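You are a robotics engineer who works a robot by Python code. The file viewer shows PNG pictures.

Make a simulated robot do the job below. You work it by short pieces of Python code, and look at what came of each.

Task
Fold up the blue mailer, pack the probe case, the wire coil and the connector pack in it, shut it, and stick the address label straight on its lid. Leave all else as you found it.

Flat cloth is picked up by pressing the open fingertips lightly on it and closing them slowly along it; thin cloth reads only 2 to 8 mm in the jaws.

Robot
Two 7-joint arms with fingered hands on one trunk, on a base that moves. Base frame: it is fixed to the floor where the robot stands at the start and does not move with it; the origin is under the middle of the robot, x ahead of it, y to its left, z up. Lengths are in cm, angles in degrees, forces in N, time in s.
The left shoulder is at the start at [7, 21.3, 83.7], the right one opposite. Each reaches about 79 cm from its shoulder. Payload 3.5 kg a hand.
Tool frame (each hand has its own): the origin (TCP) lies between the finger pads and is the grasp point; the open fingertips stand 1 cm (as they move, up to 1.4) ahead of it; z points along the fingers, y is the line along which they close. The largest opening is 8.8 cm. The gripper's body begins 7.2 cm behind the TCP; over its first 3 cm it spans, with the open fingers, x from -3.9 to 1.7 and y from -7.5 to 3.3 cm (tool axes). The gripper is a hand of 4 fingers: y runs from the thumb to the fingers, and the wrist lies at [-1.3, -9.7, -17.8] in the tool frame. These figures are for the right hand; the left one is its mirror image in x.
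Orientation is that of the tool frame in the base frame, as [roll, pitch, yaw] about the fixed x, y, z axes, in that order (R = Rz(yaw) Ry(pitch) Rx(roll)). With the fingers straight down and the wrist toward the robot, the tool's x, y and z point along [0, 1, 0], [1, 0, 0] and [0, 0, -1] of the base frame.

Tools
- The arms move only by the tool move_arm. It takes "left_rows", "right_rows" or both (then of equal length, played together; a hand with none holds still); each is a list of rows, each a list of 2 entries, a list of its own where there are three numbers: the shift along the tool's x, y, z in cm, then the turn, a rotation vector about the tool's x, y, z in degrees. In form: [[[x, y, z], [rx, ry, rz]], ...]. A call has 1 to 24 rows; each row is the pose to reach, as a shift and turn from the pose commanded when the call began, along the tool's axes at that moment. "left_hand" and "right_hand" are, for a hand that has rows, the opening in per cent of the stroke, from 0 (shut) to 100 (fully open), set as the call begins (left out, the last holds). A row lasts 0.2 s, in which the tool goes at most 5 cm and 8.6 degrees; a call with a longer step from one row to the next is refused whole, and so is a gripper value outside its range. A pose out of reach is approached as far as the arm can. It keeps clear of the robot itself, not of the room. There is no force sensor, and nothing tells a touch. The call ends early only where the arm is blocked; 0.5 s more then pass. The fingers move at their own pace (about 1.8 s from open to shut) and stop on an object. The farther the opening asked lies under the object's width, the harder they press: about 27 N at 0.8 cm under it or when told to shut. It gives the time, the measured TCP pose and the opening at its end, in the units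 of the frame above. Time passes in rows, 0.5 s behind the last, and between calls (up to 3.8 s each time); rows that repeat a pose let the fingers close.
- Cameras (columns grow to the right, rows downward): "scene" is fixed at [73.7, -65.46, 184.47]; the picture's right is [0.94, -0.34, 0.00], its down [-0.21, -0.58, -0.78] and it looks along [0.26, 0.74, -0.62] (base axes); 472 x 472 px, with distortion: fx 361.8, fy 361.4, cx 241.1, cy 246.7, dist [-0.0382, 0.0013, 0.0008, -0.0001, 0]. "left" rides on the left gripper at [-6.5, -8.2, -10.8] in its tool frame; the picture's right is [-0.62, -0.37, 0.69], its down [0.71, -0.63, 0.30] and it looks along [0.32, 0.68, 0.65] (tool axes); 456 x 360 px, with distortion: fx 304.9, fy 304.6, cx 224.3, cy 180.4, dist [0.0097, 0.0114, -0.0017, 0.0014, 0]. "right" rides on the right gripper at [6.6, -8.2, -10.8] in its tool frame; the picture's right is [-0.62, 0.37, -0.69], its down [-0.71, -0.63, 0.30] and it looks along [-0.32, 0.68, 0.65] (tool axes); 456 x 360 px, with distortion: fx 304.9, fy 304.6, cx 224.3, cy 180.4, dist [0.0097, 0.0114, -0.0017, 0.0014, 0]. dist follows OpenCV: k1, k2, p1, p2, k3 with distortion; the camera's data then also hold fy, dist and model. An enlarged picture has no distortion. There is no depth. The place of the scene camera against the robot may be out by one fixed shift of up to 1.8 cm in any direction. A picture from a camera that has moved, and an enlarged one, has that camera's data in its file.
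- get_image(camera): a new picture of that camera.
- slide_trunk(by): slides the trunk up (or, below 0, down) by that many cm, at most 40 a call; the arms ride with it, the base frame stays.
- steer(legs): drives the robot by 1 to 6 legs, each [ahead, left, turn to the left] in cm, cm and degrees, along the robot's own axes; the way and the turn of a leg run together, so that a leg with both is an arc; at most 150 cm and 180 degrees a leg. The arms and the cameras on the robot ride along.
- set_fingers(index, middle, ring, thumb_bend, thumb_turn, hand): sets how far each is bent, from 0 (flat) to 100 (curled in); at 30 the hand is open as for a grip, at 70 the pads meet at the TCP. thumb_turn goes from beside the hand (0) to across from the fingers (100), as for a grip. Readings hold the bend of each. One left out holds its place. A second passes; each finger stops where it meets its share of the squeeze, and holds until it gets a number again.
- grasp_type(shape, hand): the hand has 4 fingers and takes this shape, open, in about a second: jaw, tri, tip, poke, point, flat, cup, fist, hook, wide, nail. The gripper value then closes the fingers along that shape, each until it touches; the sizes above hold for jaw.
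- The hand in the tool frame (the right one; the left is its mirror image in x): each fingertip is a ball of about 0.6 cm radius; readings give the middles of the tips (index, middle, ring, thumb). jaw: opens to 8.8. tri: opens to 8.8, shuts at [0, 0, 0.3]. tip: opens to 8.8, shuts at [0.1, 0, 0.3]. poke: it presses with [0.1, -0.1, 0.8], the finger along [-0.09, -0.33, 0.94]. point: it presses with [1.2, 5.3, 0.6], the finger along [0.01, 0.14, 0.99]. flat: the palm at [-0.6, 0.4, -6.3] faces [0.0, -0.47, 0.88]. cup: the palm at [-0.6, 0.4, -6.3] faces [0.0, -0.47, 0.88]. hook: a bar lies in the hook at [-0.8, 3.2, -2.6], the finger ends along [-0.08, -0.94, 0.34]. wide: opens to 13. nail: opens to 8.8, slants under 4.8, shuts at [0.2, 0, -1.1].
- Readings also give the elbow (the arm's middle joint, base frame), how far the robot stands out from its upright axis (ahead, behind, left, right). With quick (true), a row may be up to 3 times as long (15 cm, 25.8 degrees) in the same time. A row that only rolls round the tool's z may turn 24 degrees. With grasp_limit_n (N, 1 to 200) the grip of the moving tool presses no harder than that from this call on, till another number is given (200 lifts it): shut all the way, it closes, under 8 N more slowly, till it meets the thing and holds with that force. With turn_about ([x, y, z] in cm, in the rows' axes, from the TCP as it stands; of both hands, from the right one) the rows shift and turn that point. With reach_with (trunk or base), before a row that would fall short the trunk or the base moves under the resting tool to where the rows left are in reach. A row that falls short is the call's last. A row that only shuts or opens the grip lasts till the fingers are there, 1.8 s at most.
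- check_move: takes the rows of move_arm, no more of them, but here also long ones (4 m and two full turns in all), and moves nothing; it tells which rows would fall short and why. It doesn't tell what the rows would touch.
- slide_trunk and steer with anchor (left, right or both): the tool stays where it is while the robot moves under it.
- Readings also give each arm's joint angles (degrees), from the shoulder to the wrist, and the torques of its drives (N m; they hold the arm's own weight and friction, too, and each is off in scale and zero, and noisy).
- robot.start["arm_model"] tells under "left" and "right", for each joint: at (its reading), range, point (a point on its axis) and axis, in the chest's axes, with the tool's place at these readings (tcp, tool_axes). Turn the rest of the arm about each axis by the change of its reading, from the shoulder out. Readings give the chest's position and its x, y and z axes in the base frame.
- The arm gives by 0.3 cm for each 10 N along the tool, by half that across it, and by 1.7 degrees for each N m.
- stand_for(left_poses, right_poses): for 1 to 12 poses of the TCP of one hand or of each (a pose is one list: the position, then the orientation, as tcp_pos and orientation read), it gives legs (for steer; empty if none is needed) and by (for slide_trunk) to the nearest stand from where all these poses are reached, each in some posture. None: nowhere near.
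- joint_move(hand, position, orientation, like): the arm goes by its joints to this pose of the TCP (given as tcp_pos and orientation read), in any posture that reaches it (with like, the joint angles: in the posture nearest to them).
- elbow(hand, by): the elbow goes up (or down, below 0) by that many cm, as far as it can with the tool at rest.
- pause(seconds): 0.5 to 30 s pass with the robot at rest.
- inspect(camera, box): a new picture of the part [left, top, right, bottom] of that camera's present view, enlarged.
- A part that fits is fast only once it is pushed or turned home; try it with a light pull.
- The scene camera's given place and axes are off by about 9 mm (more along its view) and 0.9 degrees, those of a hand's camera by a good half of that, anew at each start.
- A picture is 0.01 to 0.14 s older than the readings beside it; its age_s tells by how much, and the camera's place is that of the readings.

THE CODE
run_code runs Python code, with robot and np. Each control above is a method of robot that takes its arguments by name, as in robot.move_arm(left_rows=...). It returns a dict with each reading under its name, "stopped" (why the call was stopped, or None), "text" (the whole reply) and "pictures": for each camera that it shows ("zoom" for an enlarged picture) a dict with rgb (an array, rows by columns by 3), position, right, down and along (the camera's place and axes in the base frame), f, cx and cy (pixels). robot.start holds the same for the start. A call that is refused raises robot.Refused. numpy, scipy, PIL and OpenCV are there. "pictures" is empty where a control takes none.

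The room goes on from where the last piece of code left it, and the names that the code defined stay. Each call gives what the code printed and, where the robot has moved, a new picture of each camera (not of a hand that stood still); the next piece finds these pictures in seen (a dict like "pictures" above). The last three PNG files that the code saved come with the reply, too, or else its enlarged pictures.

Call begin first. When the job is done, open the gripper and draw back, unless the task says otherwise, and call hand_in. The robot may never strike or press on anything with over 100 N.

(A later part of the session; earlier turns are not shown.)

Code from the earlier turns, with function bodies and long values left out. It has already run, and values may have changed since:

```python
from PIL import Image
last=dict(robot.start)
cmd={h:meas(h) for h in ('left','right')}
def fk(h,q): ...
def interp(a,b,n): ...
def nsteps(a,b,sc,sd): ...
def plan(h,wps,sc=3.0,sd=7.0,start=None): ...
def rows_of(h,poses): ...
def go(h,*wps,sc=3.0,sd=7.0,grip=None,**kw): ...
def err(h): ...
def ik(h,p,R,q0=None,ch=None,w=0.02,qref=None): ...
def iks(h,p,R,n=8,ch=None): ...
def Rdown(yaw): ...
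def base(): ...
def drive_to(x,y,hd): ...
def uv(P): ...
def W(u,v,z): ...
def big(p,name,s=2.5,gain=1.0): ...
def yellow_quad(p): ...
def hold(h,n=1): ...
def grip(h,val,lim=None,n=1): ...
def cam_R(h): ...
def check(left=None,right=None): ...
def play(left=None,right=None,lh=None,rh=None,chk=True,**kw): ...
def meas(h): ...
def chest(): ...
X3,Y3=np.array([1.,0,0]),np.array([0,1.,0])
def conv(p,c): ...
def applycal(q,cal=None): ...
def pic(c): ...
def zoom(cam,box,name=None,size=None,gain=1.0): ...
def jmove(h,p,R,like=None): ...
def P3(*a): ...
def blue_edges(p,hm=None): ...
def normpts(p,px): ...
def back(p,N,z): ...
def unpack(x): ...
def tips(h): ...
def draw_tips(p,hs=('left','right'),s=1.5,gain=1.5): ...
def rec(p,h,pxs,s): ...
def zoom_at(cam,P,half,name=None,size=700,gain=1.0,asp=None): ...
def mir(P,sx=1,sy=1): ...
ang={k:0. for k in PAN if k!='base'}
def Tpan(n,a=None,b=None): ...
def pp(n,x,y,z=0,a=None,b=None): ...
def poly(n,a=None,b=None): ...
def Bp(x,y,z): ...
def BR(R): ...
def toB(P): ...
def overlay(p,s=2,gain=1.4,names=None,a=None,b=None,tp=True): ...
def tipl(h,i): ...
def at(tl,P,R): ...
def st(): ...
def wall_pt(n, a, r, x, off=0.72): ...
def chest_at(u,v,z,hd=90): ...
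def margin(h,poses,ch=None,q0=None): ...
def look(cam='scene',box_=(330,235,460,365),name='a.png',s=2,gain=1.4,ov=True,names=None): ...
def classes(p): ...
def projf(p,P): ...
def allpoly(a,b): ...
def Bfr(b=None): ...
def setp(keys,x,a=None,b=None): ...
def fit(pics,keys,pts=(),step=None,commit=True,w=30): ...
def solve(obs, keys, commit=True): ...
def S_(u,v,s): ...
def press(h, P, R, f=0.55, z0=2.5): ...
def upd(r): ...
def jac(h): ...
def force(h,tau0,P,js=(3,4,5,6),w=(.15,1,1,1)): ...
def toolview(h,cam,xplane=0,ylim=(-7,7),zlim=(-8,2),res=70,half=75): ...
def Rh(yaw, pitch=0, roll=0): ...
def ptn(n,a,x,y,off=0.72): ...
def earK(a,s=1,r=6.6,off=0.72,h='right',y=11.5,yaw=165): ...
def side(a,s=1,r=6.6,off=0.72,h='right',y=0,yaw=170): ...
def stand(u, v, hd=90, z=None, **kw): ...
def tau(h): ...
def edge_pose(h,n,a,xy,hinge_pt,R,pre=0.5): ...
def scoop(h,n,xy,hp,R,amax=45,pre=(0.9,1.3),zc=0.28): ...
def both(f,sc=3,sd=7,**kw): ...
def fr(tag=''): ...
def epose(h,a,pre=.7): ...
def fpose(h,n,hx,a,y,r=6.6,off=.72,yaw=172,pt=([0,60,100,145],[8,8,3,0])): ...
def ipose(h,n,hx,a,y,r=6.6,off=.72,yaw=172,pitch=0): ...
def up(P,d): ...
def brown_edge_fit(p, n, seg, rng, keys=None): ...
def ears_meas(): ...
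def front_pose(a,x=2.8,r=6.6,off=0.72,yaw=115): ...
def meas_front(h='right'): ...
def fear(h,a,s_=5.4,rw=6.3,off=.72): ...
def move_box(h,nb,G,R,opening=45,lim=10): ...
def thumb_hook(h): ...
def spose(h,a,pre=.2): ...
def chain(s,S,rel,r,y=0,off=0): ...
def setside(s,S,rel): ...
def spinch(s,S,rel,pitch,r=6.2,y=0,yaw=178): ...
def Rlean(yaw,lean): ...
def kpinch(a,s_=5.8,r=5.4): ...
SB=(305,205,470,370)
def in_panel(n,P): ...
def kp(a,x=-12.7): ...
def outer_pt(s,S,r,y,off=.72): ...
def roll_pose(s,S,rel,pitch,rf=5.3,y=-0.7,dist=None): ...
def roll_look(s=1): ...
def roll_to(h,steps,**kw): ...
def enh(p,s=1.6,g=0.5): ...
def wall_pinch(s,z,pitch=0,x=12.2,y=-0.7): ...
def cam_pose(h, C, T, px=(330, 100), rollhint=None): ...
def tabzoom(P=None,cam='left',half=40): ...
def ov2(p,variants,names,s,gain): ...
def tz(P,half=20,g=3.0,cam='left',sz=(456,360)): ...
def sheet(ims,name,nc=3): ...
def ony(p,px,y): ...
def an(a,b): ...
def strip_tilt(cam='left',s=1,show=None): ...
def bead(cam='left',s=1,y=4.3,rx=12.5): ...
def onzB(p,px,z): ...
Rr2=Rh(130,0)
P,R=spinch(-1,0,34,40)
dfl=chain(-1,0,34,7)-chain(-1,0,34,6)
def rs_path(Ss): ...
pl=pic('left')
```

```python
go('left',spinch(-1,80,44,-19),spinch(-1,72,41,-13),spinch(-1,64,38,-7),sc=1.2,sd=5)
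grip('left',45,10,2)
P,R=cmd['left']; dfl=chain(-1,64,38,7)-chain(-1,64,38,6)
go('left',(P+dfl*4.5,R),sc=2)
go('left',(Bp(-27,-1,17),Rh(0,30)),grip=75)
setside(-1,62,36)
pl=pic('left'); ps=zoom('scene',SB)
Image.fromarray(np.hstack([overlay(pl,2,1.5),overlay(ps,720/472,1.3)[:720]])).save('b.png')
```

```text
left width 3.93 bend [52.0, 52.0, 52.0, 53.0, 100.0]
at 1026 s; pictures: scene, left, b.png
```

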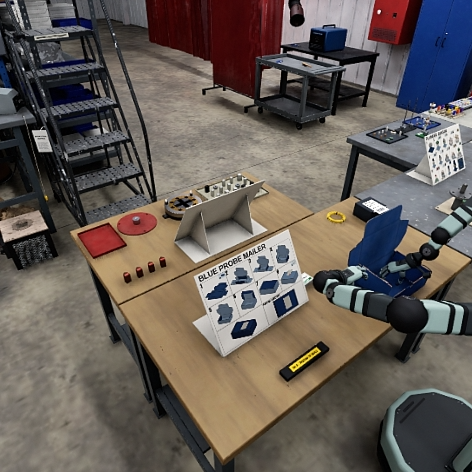

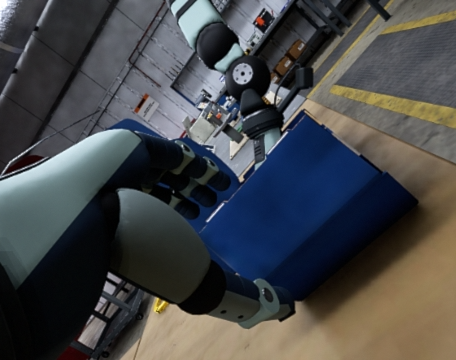

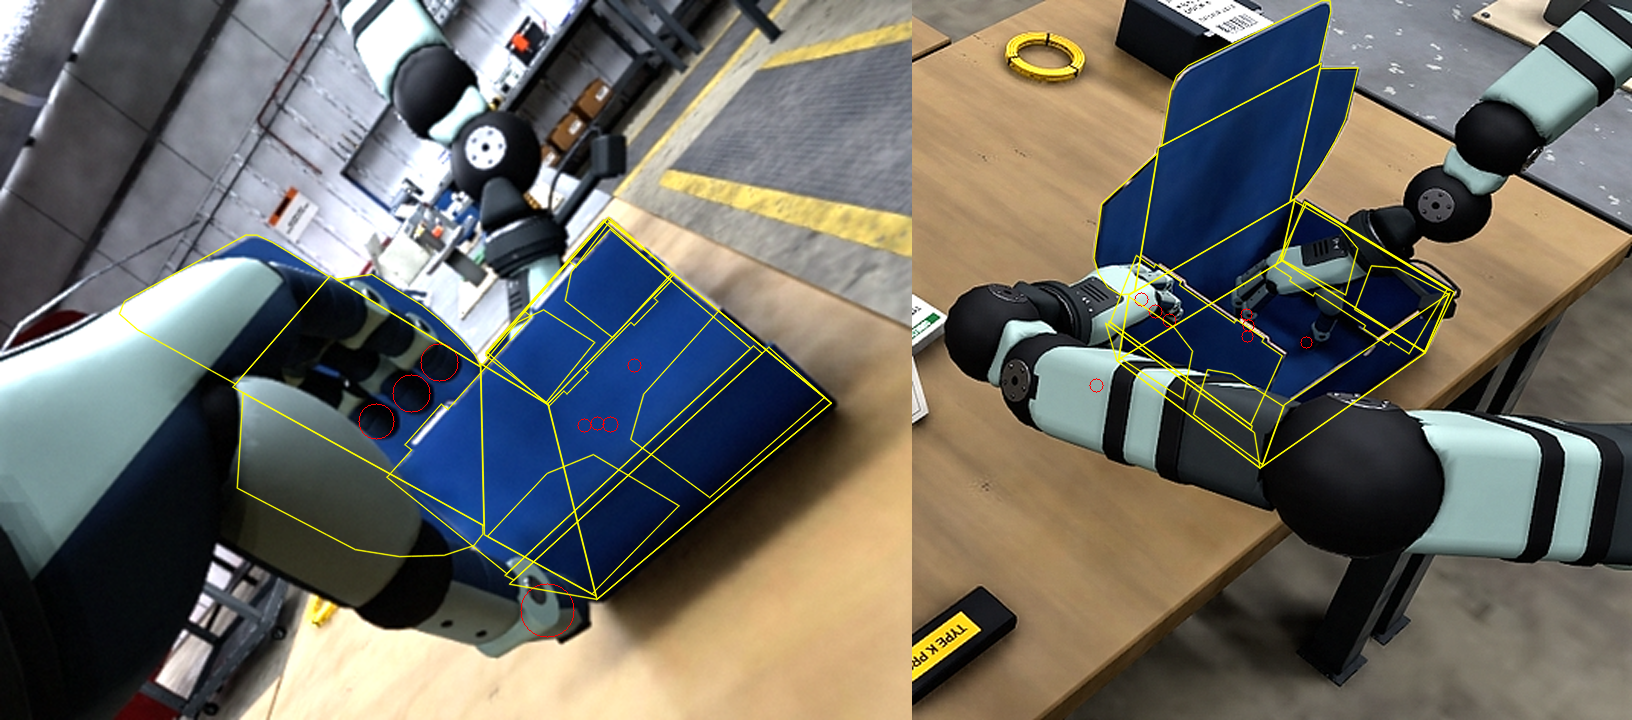

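```python
def chain2(s,S,t1,t2,r,y=0,off=0):
    k='R' if s>0 else 'L'; aa=dict(ang); aa['S'+k]=S; aa['s'+k]=t1; aa['I'+k]=t2
    return pp('I'+k,s*(21.3+r),y,-off,aa)
def set2(s,S,t1,t2):
    k='R' if s>0 else 'L'; ang['S'+k]=S; ang['s'+k]=t1; ang['I'+k]=t2
def roll2(s,S,t1,t2,pitch,rf=2.0,y=0.8,dist=None,gap=0):
    Fp=toB(chain2(s,S,t1,t2,rf,y,.72)); d=P3(s*np.cos(np.radians(pitch)),0,-np.sin(np.radians(pitch)))
    if dist is None:
        a,b=toB(outer_pt(s,S,0,y)),toB(outer_pt(s,S,7,y)); n=np.cross(b-a,Y3); dist=((a-Fp)@n)/(d@n)+gap
    R=Rh(90+90*s,pitch); return at([0,0,.27],Bp(*(Fp+d*dist/2)),R),(dist-1.2)/8.8*100,Fp,Fp+d*dist
for a in [(62,18,18,48,2,.8,6),(75,24,24,48,2,.8,6),(88,30,28,48,2,.8,6),(90,45,35,45,2,.8,6),(90,60,37,42),(90,75,37,38),(90,90,37,35)]:
    P,g,Fp,Tp=roll2(-1,*a); print(a,round(g),Fp,Tp)
P,g,Fp,Tp=roll2(-1,62,18,18,48,2,.8,6)
go('left',(P[0]+BR(np.eye(3))@P3(-2.5,0,0.3),P[1]),sc=2.5,grip=g,grasp_limit_n=27)
go('left',*[roll2(-1,*a,2,.8,6)[0] for a in [(62,18,18,48),(68,21,21,48),(75,24,24,48),(82,27,26,48),(88,30,28,48)]],sc=.8,sd=4)
set2(-1,88,30,28); st(); print(toB(tips('left')))
pl=pic('left'); ps=zoom('scene',SB)
Image.fromarray(np.hstack([overlay(pl,2,1.5),overlay(ps,720/472,1.3)[:720]])).save('b.png')
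z2=zoom_at('left',Bp(-12.9,-8.2,8),30,'a.png',900,2)
```

```text
(62, 18, 18, 48, 2, 0.8, 6) 55 [-17.07   0.8    9.6 ] [-21.09   0.8    5.14]
(75, 24, 24, 48, 2, 0.8, 6) 55 [-14.3    0.8   10.24] [-18.32   0.8    5.79]
(88, 30, 28, 48, 2, 0.8, 6) 55 [-11.59   0.8   10.09] [-15.6    0.8    5.63]
(90, 45, 35, 45, 2, 0.8, 6) 55 [-10.58   0.8    9.33] [-14.82   0.8    5.09]
(90, 60, 37, 42) 37 [-10.26   0.8    8.62] [-13.57   0.8    5.64]
(90, 75, 37, 38) 36 [-10.15   0.8    7.92] [-13.57   0.8    5.25]
(90, 90, 37, 35) 33 [-10.22   0.8    7.22] [-13.57   0.8    4.88]
left err [-0.07  0.09  0.06] [ 0.19 -0.5  -0.28] bend [49.0, 49.0, 48.0, 48.0, 100.0] q [  84.   56.   61.   86.  -23.  -60. -102.]
right err [-0.14  0.25  0.82] [0.23 0.19 0.12] bend [49.0, 50.0, 48.0, 51.0, 100.0] q [116.  15.  43. 114.  21.  22. -41.]
[[-11.7    0.36  10.07]
 [-11.74   1.86  10.07]
 [-11.86   3.21  10.46]
 [-15.64   0.95   5.71]]
at 1031 s; pictures: scene, left, b.png, a.png
```

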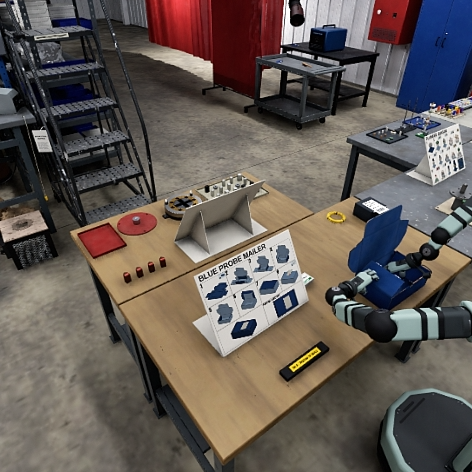

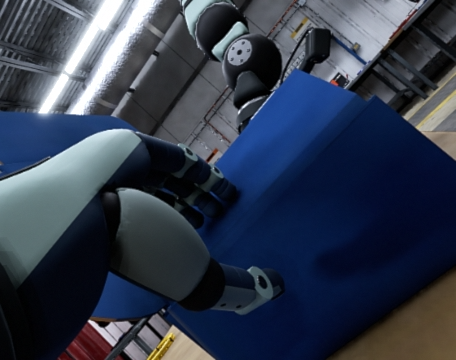

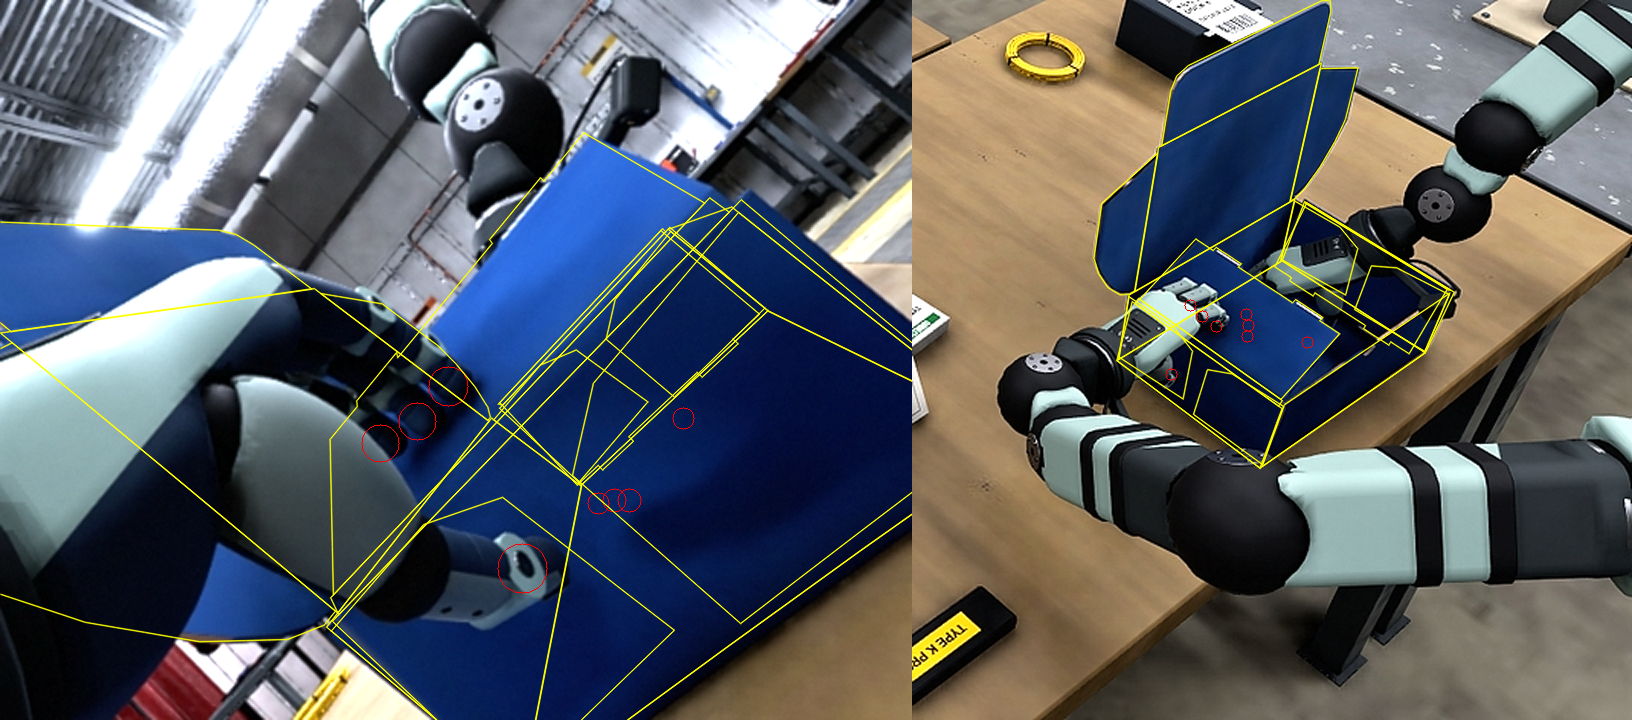

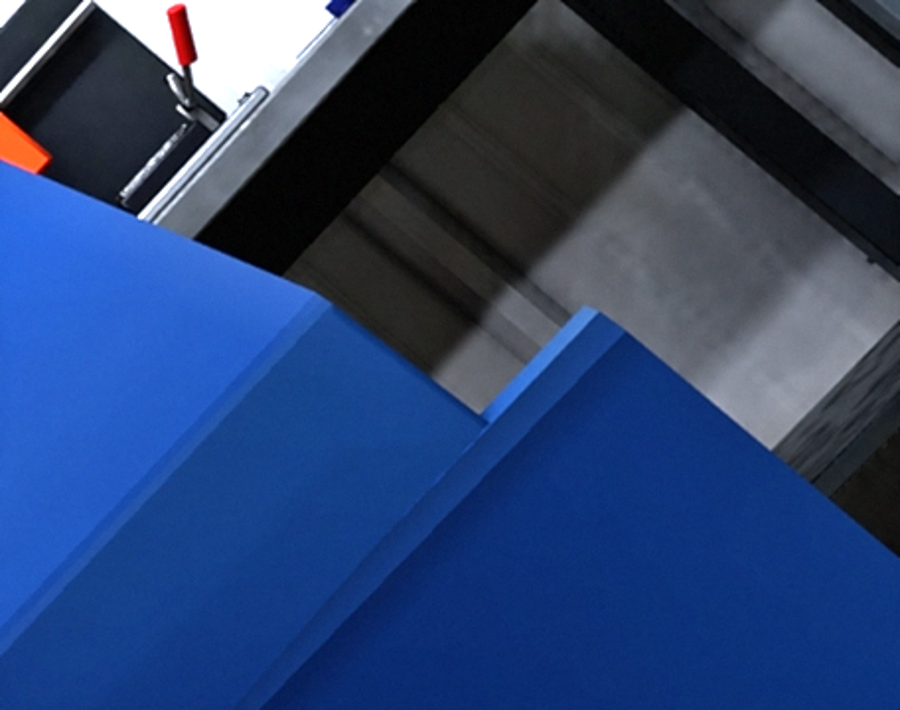

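```python
A=[]; t0=tau('left')
for a in [(90,45,35,45,2,.8,5.5),(90,60,37,42,2,.8,4.9),(90,75,37,38,1.9,.8,4.6)]:
    P,g,Fp,Tp=roll2(-1,*a); go('left',P,sc=.5,sd=3,grip=g); set2(-1,*a[:3])
    T=toB(tips('left')); print(a[:3],T[1],T[3],err('left')[0],force('left',t0,tips('left')[1])[0])
    A.append(tz(Bp(-12.6,-8,8.2),30,2))
sheet(A,'a.png')
pl=pic('left'); ps=zoom('scene',SB)
Image.fromarray(np.hstack([overlay(pl,2,1.5),overlay(ps,720/472,1.3)[:720]])).save('b.png')
Image.fromarray(overlay(pic('right'),2,1.8)).save('c.png')
```

```text
(90, 45, 35) [-10.46   1.74   9.53] [-14.48   1.     5.48] [0.06 0.16 0.07] [0.15 0.36 1.89]
(90, 60, 37) [-10.08   1.82   9.04] [-13.72   1.     5.86] [-0.    0.16  0.22] [0.53 1.09 3.86]
(90, 75, 37) [-10.15   1.76   8.42] [-13.6    0.94   5.76] [-0.06  0.13  0.24] [0.58 0.64 4.94]
at 1034 s; pictures: scene, left, a.png, b.png, c.png
```

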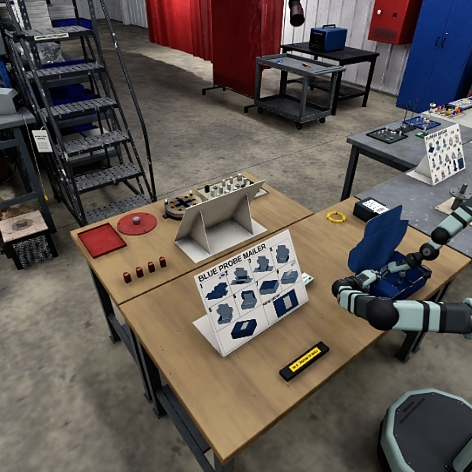

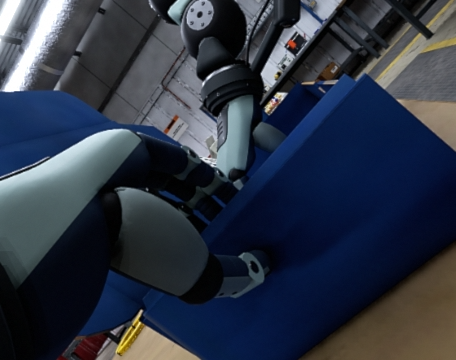

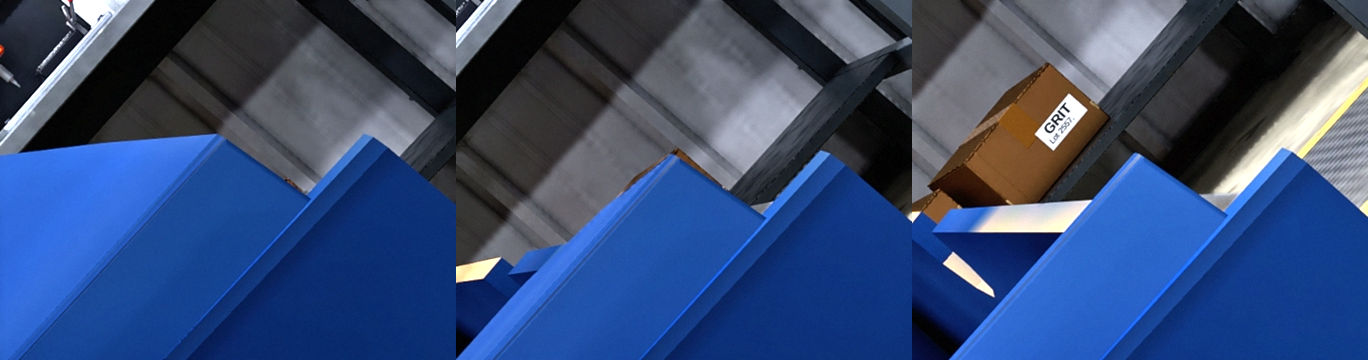

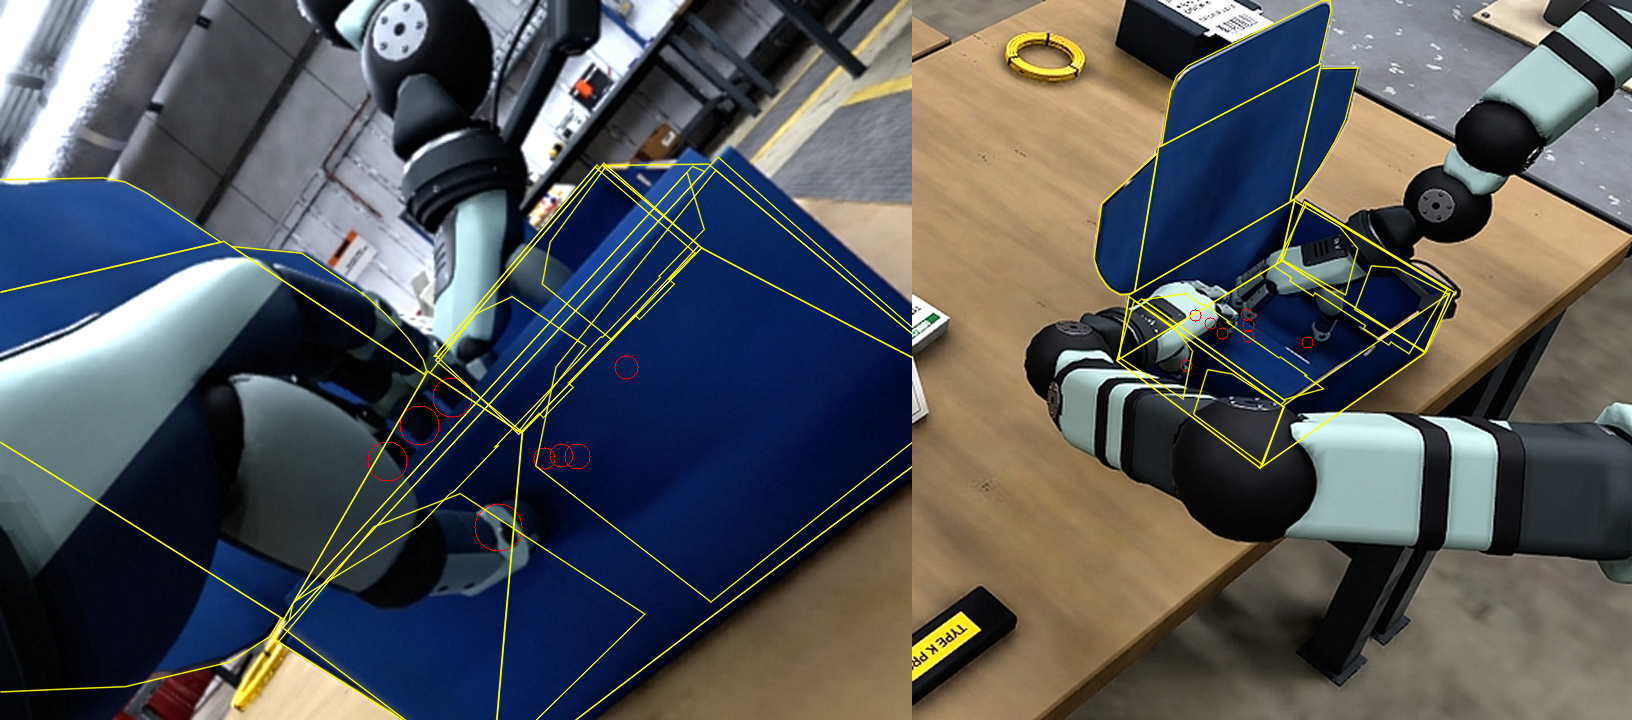

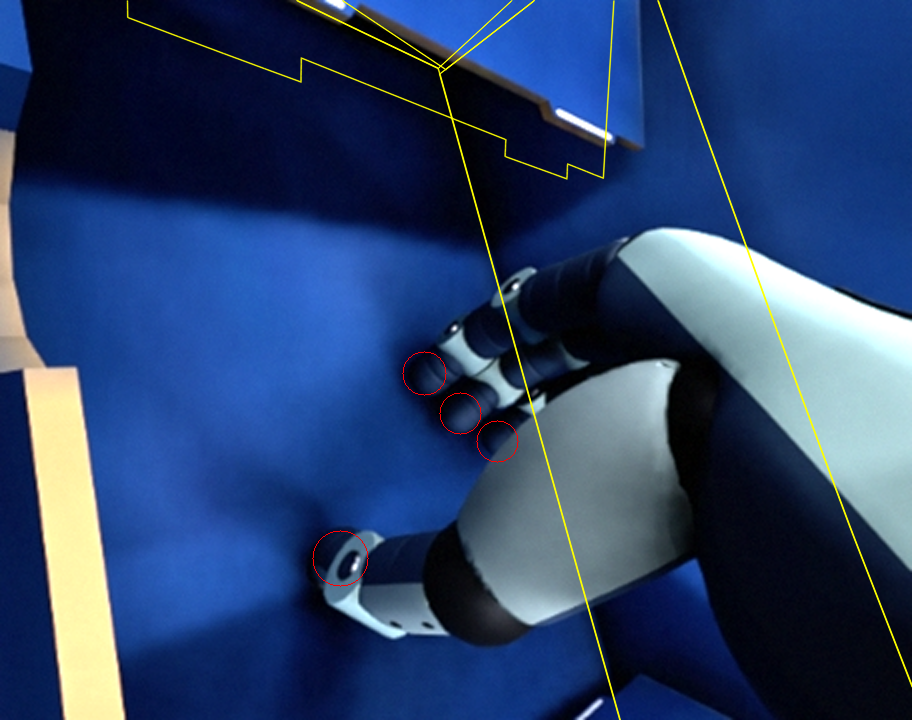

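```python
go('right',(Bp(2,0.5,3),Rr2),(Bp(3,-1,13),Rr2),sc=2)
upd(robot.grasp_type(shape='poke',hand='right'))
PKR=np.array([0.08,0.3,0.3]); Rpr=Rh(130,17)
print(last['right_fingertips'])
for m,q,pts in margin('right',[at(PKR,Bp(-5,-7.5,13),Rpr),at(PKR,Bp(-12.2,-6.5,10.2),Rpr)],q0=last['right_joint angles']): print(round(m),np.round(q),toB(pts[3]))
print(toB(np.array(jac('left')[0])))
go('right',at(PKR,Bp(-5,-7.5,13),Rpr),at(PKR,Bp(-12.2,-6.6,10.2),Rpr),sc=2)
A=[]; print(strip_tilt('right',-1,A)); print(toB(tips('right'))[0])
z1=zoom_at('right',Bp(-12.5,-8.1,8),30,'a.png',1000,2.2)
Image.fromarray(np.hstack([overlay(pic('left'),2,1.5),overlay(pic('right'),2,1.5)])).save('b.png')
```

```text
[[0.09, 0.83, 0.52], [-0.64, -0.31, -3.64], [-2.13, -0.63, -4.14], [2.84, 3.42, -2.56]]
7 [124.  12.  69. 137.  51.  42.  -9.] [ 25.62 -12.69  45.4 ]
22 [114.  -1.  72. 122.  55.  44. -11.] [ 19.06 -10.67  40.99]
[[-13.3  -38.75  30.71]
 [-20.05 -38.84  30.71]
 [-27.26 -33.72  31.12]
 [-42.79 -19.82  30.4 ]
 [-34.61  -3.45  17.57]
 [-30.64   1.97  14.91]
 [-25.32   2.01  13.52]]
(51.6, 89, array([-12.62,   8.91]))
[-11.52  -7.77  10.3 ]
at 1042 s; pictures: scene, right, left, a.png, b.png
```

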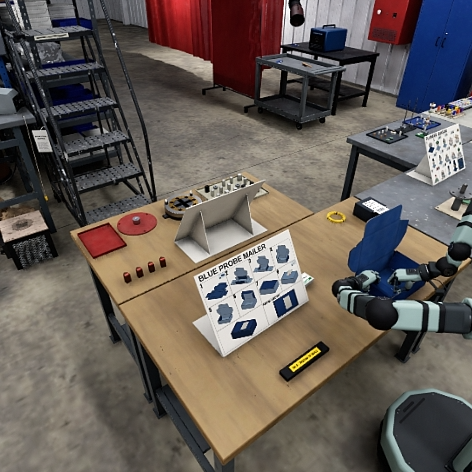

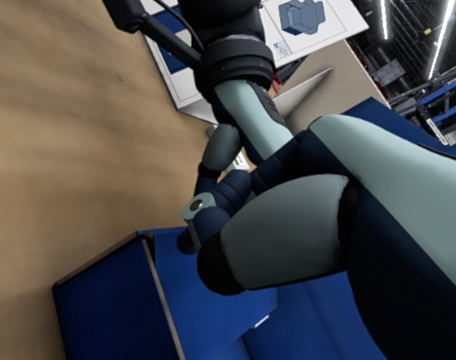

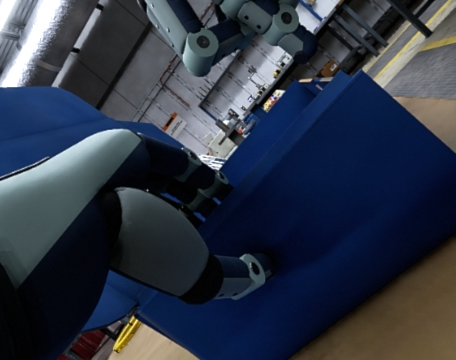

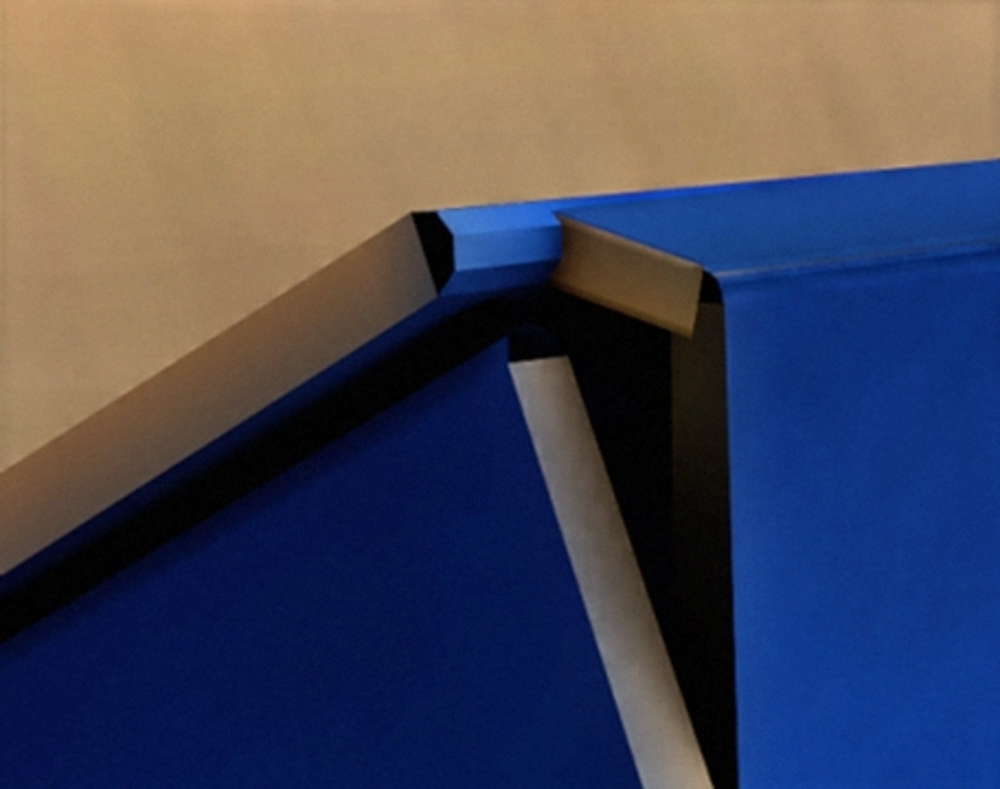

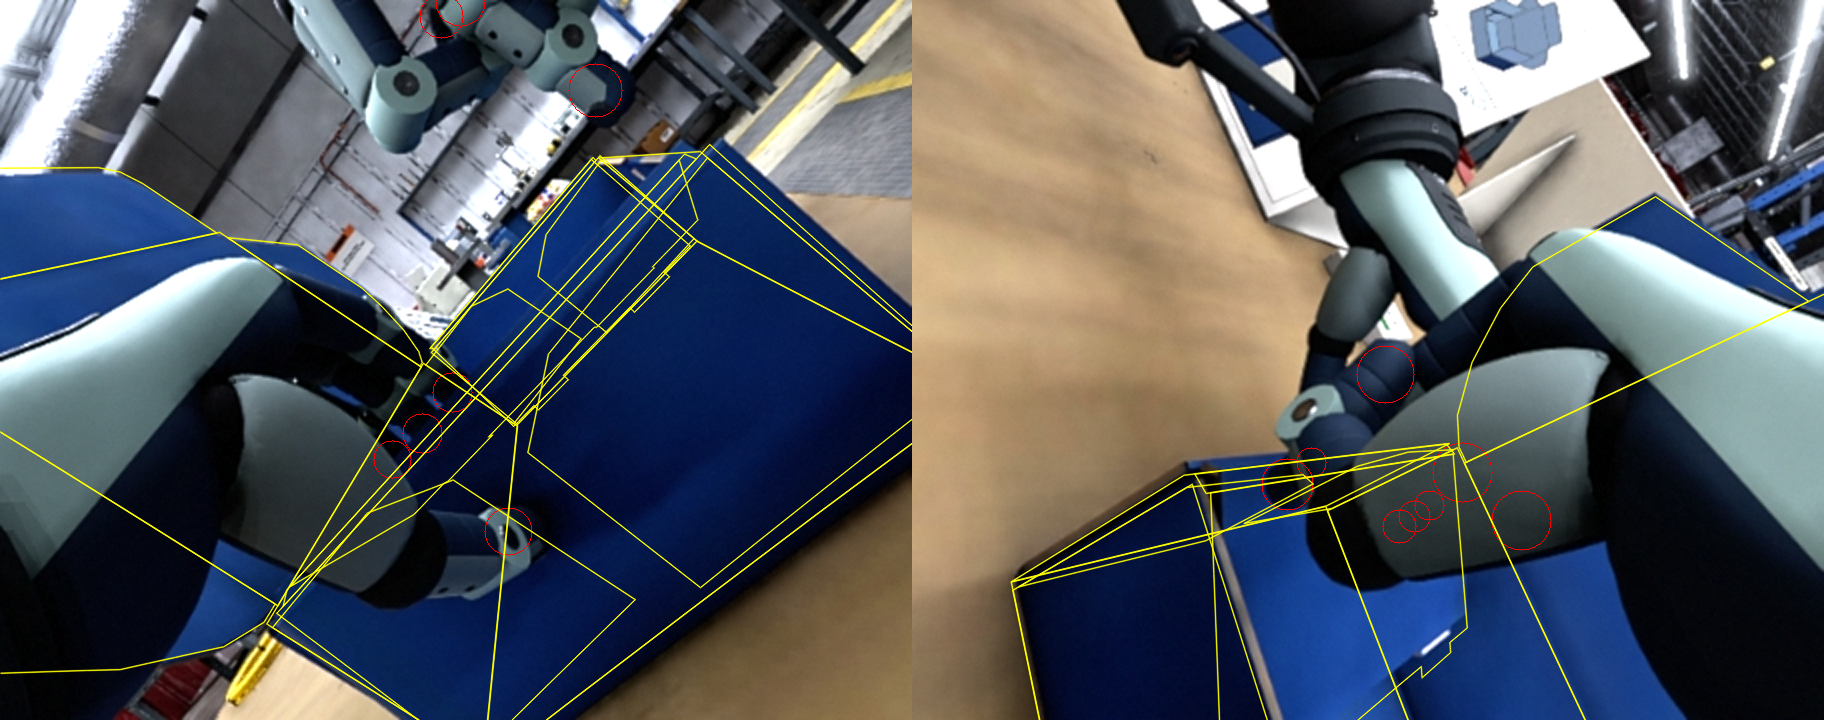

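```python
print(last['right_bend'],last['right_fingertips'])
go('right',at(PKR,Bp(-9,-7,12.5),Rpr),at(PKR,Bp(-3,-4,14),Rpr),sc=2)
upd(robot.grasp_type(shape='jaw',hand='right'))
upd(robot.set_fingers(index=30,middle=92,ring=95,thumb_bend=100,thumb_turn=100,hand='right')); upd(robot.pause(seconds=1))
upd(robot.set_fingers(index=70,hand='right')); upd(robot.pause(seconds=1))
print(last['right_bend'],last['right_fingertips'])
```

```text
[74.0, 93.0, 95.0, 100.0, 87.0] [[0.44, -0.87, -0.17], [-0.85, -0.33, -4.0], [-2.11, -0.63, -4.61], [1.3, 0.63, -3.26]]
[44.0, 92.0, 95.0, 96.0, 92.0] [[0.62, 3.22, 0.44], [-0.8, -1.13, -3.72], [-2.02, -1.19, -4.41], [0.95, 2.5, -2.21]]
at 1049 s; pictures: scene, right
```

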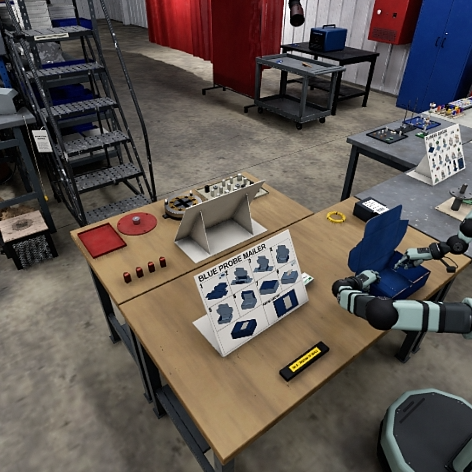

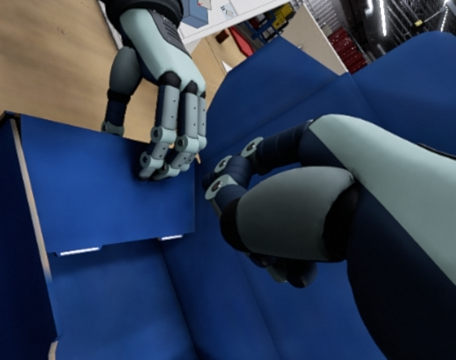

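```python
upd(robot.set_fingers(thumb_bend=20,hand='right'))
upd(robot.set_fingers(thumb_turn=0,index=68,hand='right')); upd(robot.pause(seconds=1))
print(last['right_bend'],last['right_fingertips'])
upd(robot.set_fingers(thumb_bend=50,hand='right')); upd(robot.pause(seconds=.5))
print(last['right_bend'],last['right_fingertips'])
ps=zoom_at('scene',cmd['right'][0],35,'a.png',800,1.5)
```

```text
[68.0, 92.0, 95.0, 20.0, 31.0] [[0.5, 0.77, 0.29], [-0.8, -1.13, -3.72], [-2.02, -1.19, -4.41], [7.77, -4.6, -4.0]]
[68.0, 92.0, 95.0, 41.0, 4.0] [[0.5, 0.77, 0.29], [-0.8, -1.13, -3.72], [-2.02, -1.19, -4.41], [8.51, -0.44, -5.99]]
at 1054 s; pictures: scene, right, a.png
```

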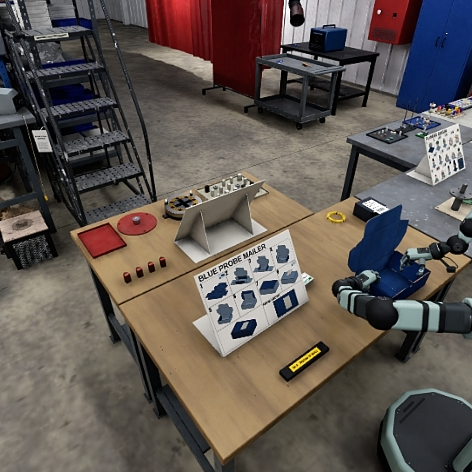

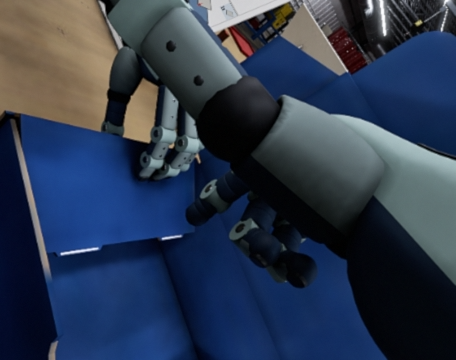

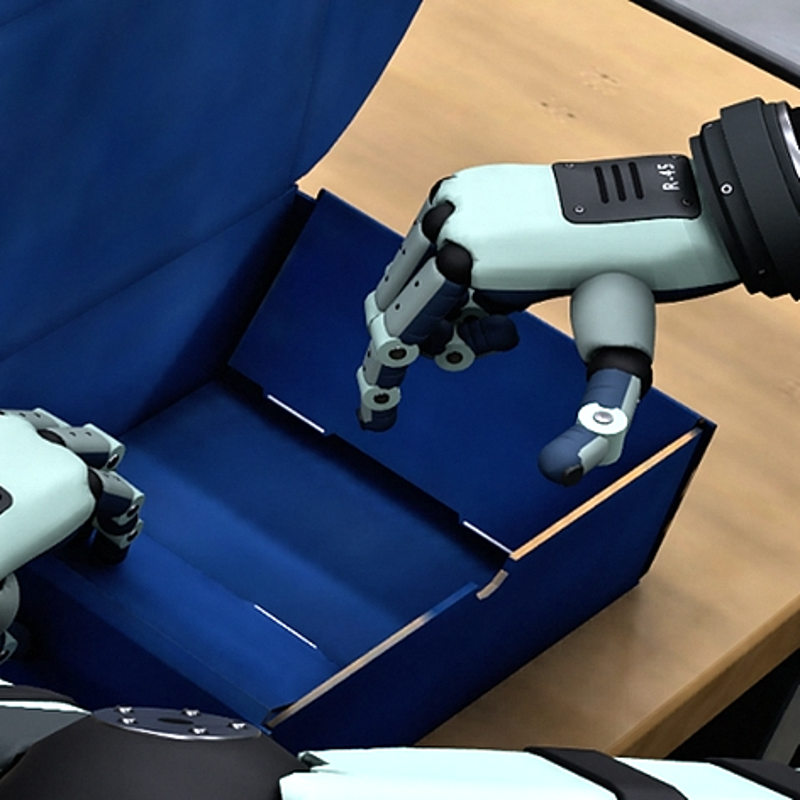

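```python
PKR=tipl('right',0)
go('right',at(PKR,Bp(-9,-7,12.5),Rpr),at(PKR,Bp(-12.35,-6.5,9.8),Rpr),sc=2)
t0=tau('right'); A=[]; print(strip_tilt('right',-1,A),toB(tips('right'))[0],err('right')[0])
for z in (9.0,8.65,8.3,7.95,7.6):
    go('right',at(PKR,Bp(-12.35,-6.5,z),Rpr),sc=.5)
    T=toB(tips('right')); F=force('right',t0,tips('right')[0])[0]
    print(z,'tip',T[0],'err',err('right')[0],'F',F,last['right_bend'][0],'tilt',strip_tilt('right',-1,A))
    if abs(T[0][0]+12.35)>.55 or err('right')[0][2]>1.15: break
sheet(A,'a.png')
Image.fromarray(np.hstack([overlay(pic('left'),2,1.5),overlay(pic('right'),2,1.5)])).save('b.png')
```

```text
(52.7, 91, array([-12.58,   8.74])) [-12.41  -6.36   9.88] [-0.06  0.14  0.08]
9.0 tip [-12.42  -6.34   9.1 ] err [-0.07  0.16  0.1 ] F [-1.5   0.73  0.06] 69.0 tilt (52.2, 95, array([-12.57,   8.76]))
8.65 tip [-12.49  -6.4    9.07] err [-0.03 -0.01  0.4 ] F [-0.04 -0.    6.99] 67.0 tilt (51.8, 95, array([-12.64,   8.7 ]))
8.3 tip [-12.71  -6.19   9.15] err [-0.09  0.12  0.58] F [-1.24  1.51  7.26] 67.0 tilt (52.9, 95, array([-12.9 ,   8.79]))
7.95 tip [-12.97  -6.35   9.01] err [-0.14  0.05  0.83] F [-2.69  1.43 12.33] 67.0 tilt None
at 1059 s; pictures: scene, right, a.png, b.png
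```

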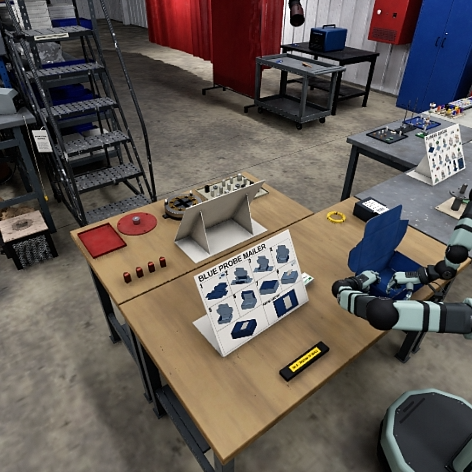

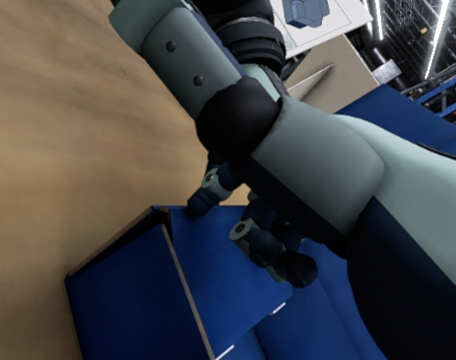

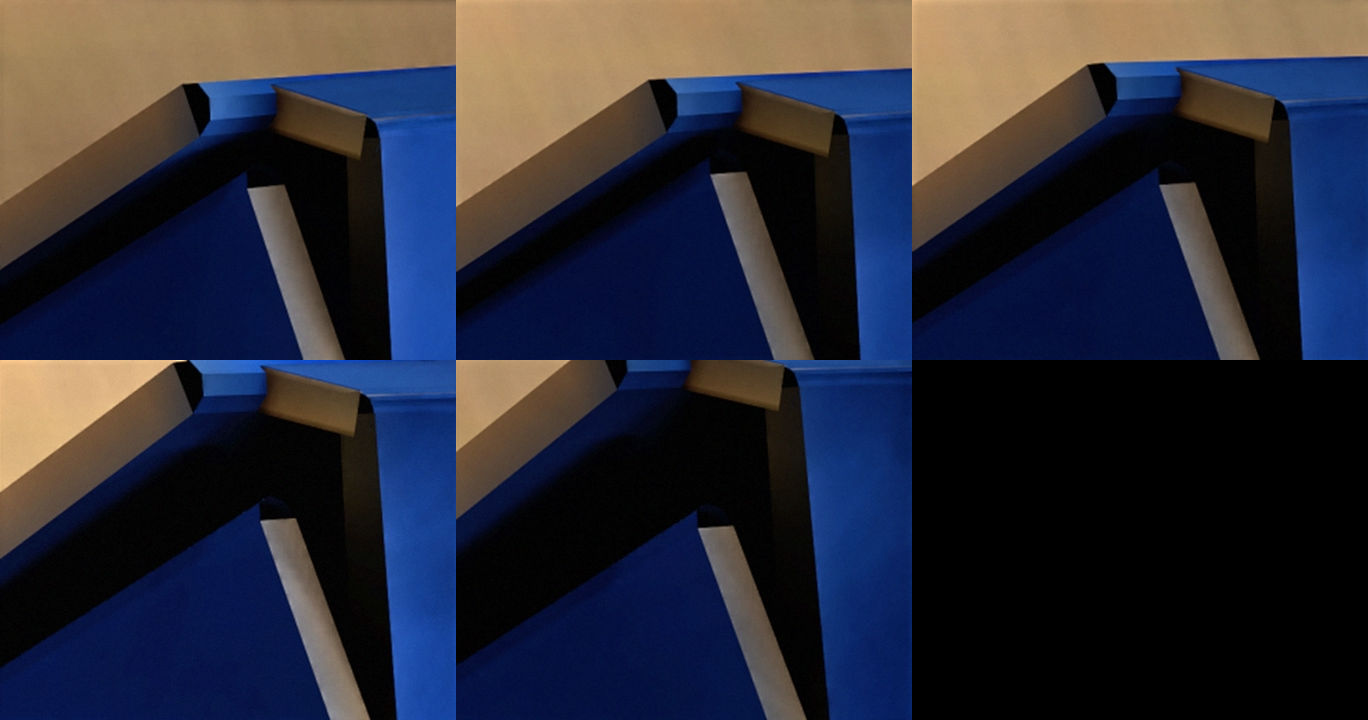

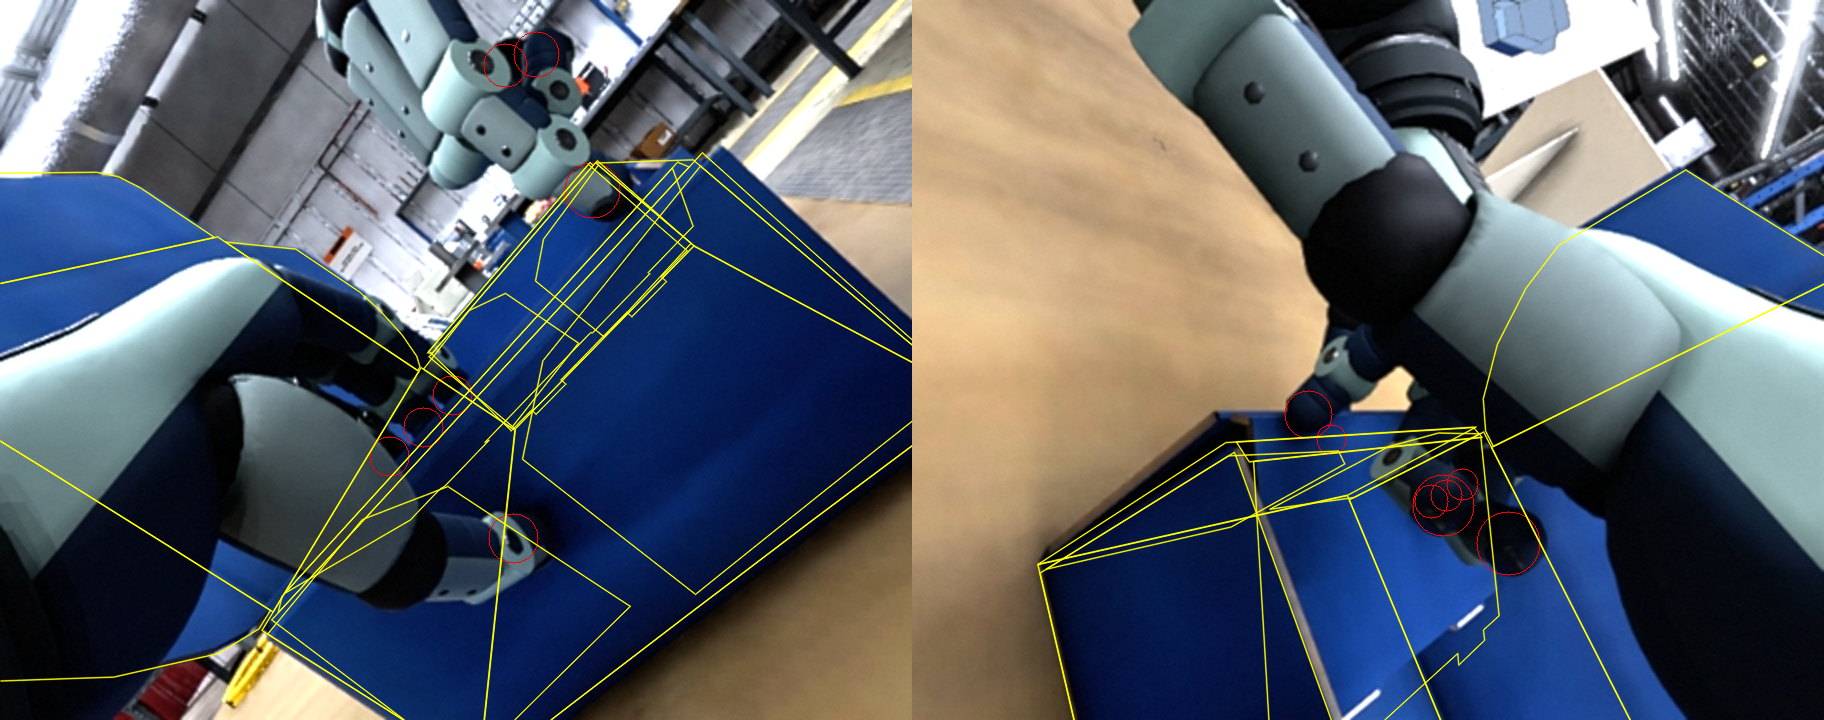

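```python
go('right',at(PKR,Bp(-12.2,-6.5,9.2),Rpr),at(PKR,Bp(-12.2,-6.5,11.5),Rpr),sc=.8)
upd(robot.grasp_type(shape='poke',hand='right')); upd(robot.pause(seconds=2))
print(last['right_bend'],last['right_fingertips'])
A=[]; print(strip_tilt('right',-1,A),toB(tips('right'))[0],toB(tips('left')))
Image.fromarray(np.hstack([overlay(pic('left'),2,1.5),overlay(pic('right'),2,1.5)])).save('b.png')
```

```text
[71.0, 93.0, 95.0, 100.0, 100.0] [[0.19, -0.03, 0.36], [-0.81, -0.29, -3.88], [-2.12, -0.58, -4.57], [0.49, -0.17, -3.48]]
(58.3, 83, array([-12.8 ,   8.79])) [-11.49  -6.89  11.16] [[-10.13   0.21   7.87]
 [-10.2    1.72   7.95]
 [-10.51   3.01   8.1 ]
 [-13.87   0.66   4.97]]
at 1064 s; pictures: scene, right, b.png
```

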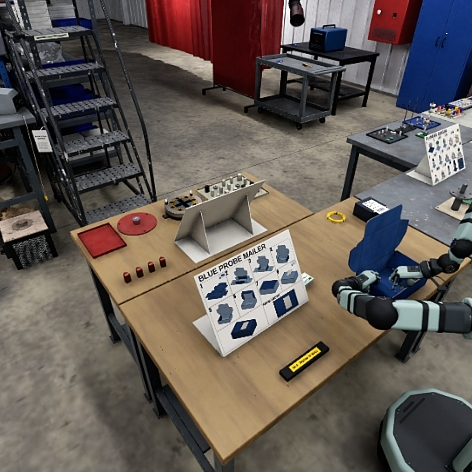

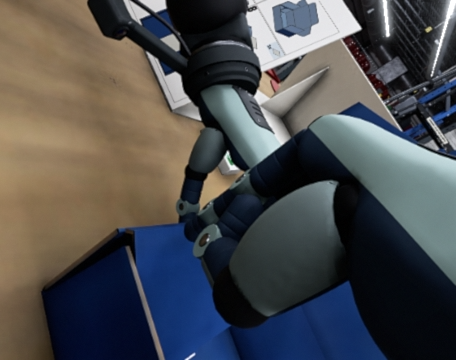

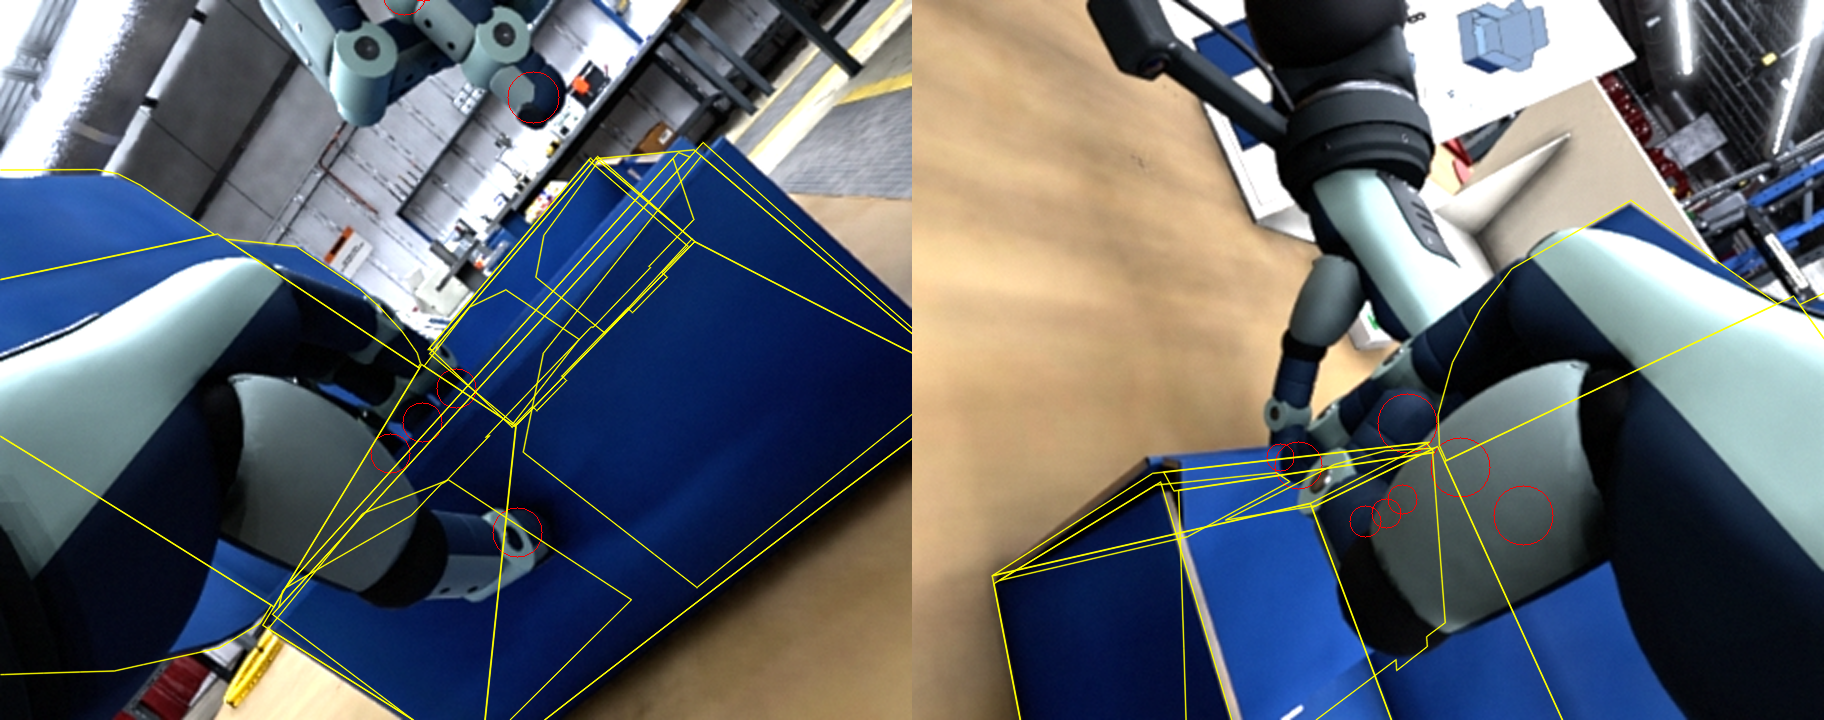

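```python
PKR=np.array([0.19,0.0,0.35])
go('right',at(PKR,Bp(-12.8,-6.5,10.2),Rpr),sc=1)
z1=zoom_at('right',Bp(-12.8,-7.9,8.3),38,'a.png',1140,2.2)
print(toB(tips('right'))[0],toB(z1['position']),strip_tilt('right',-1))
```

```text
[-12.93  -6.49  10.11] [-10.27 -18.4   18.79] None
at 1065 s; pictures: scene, right, a.png
```

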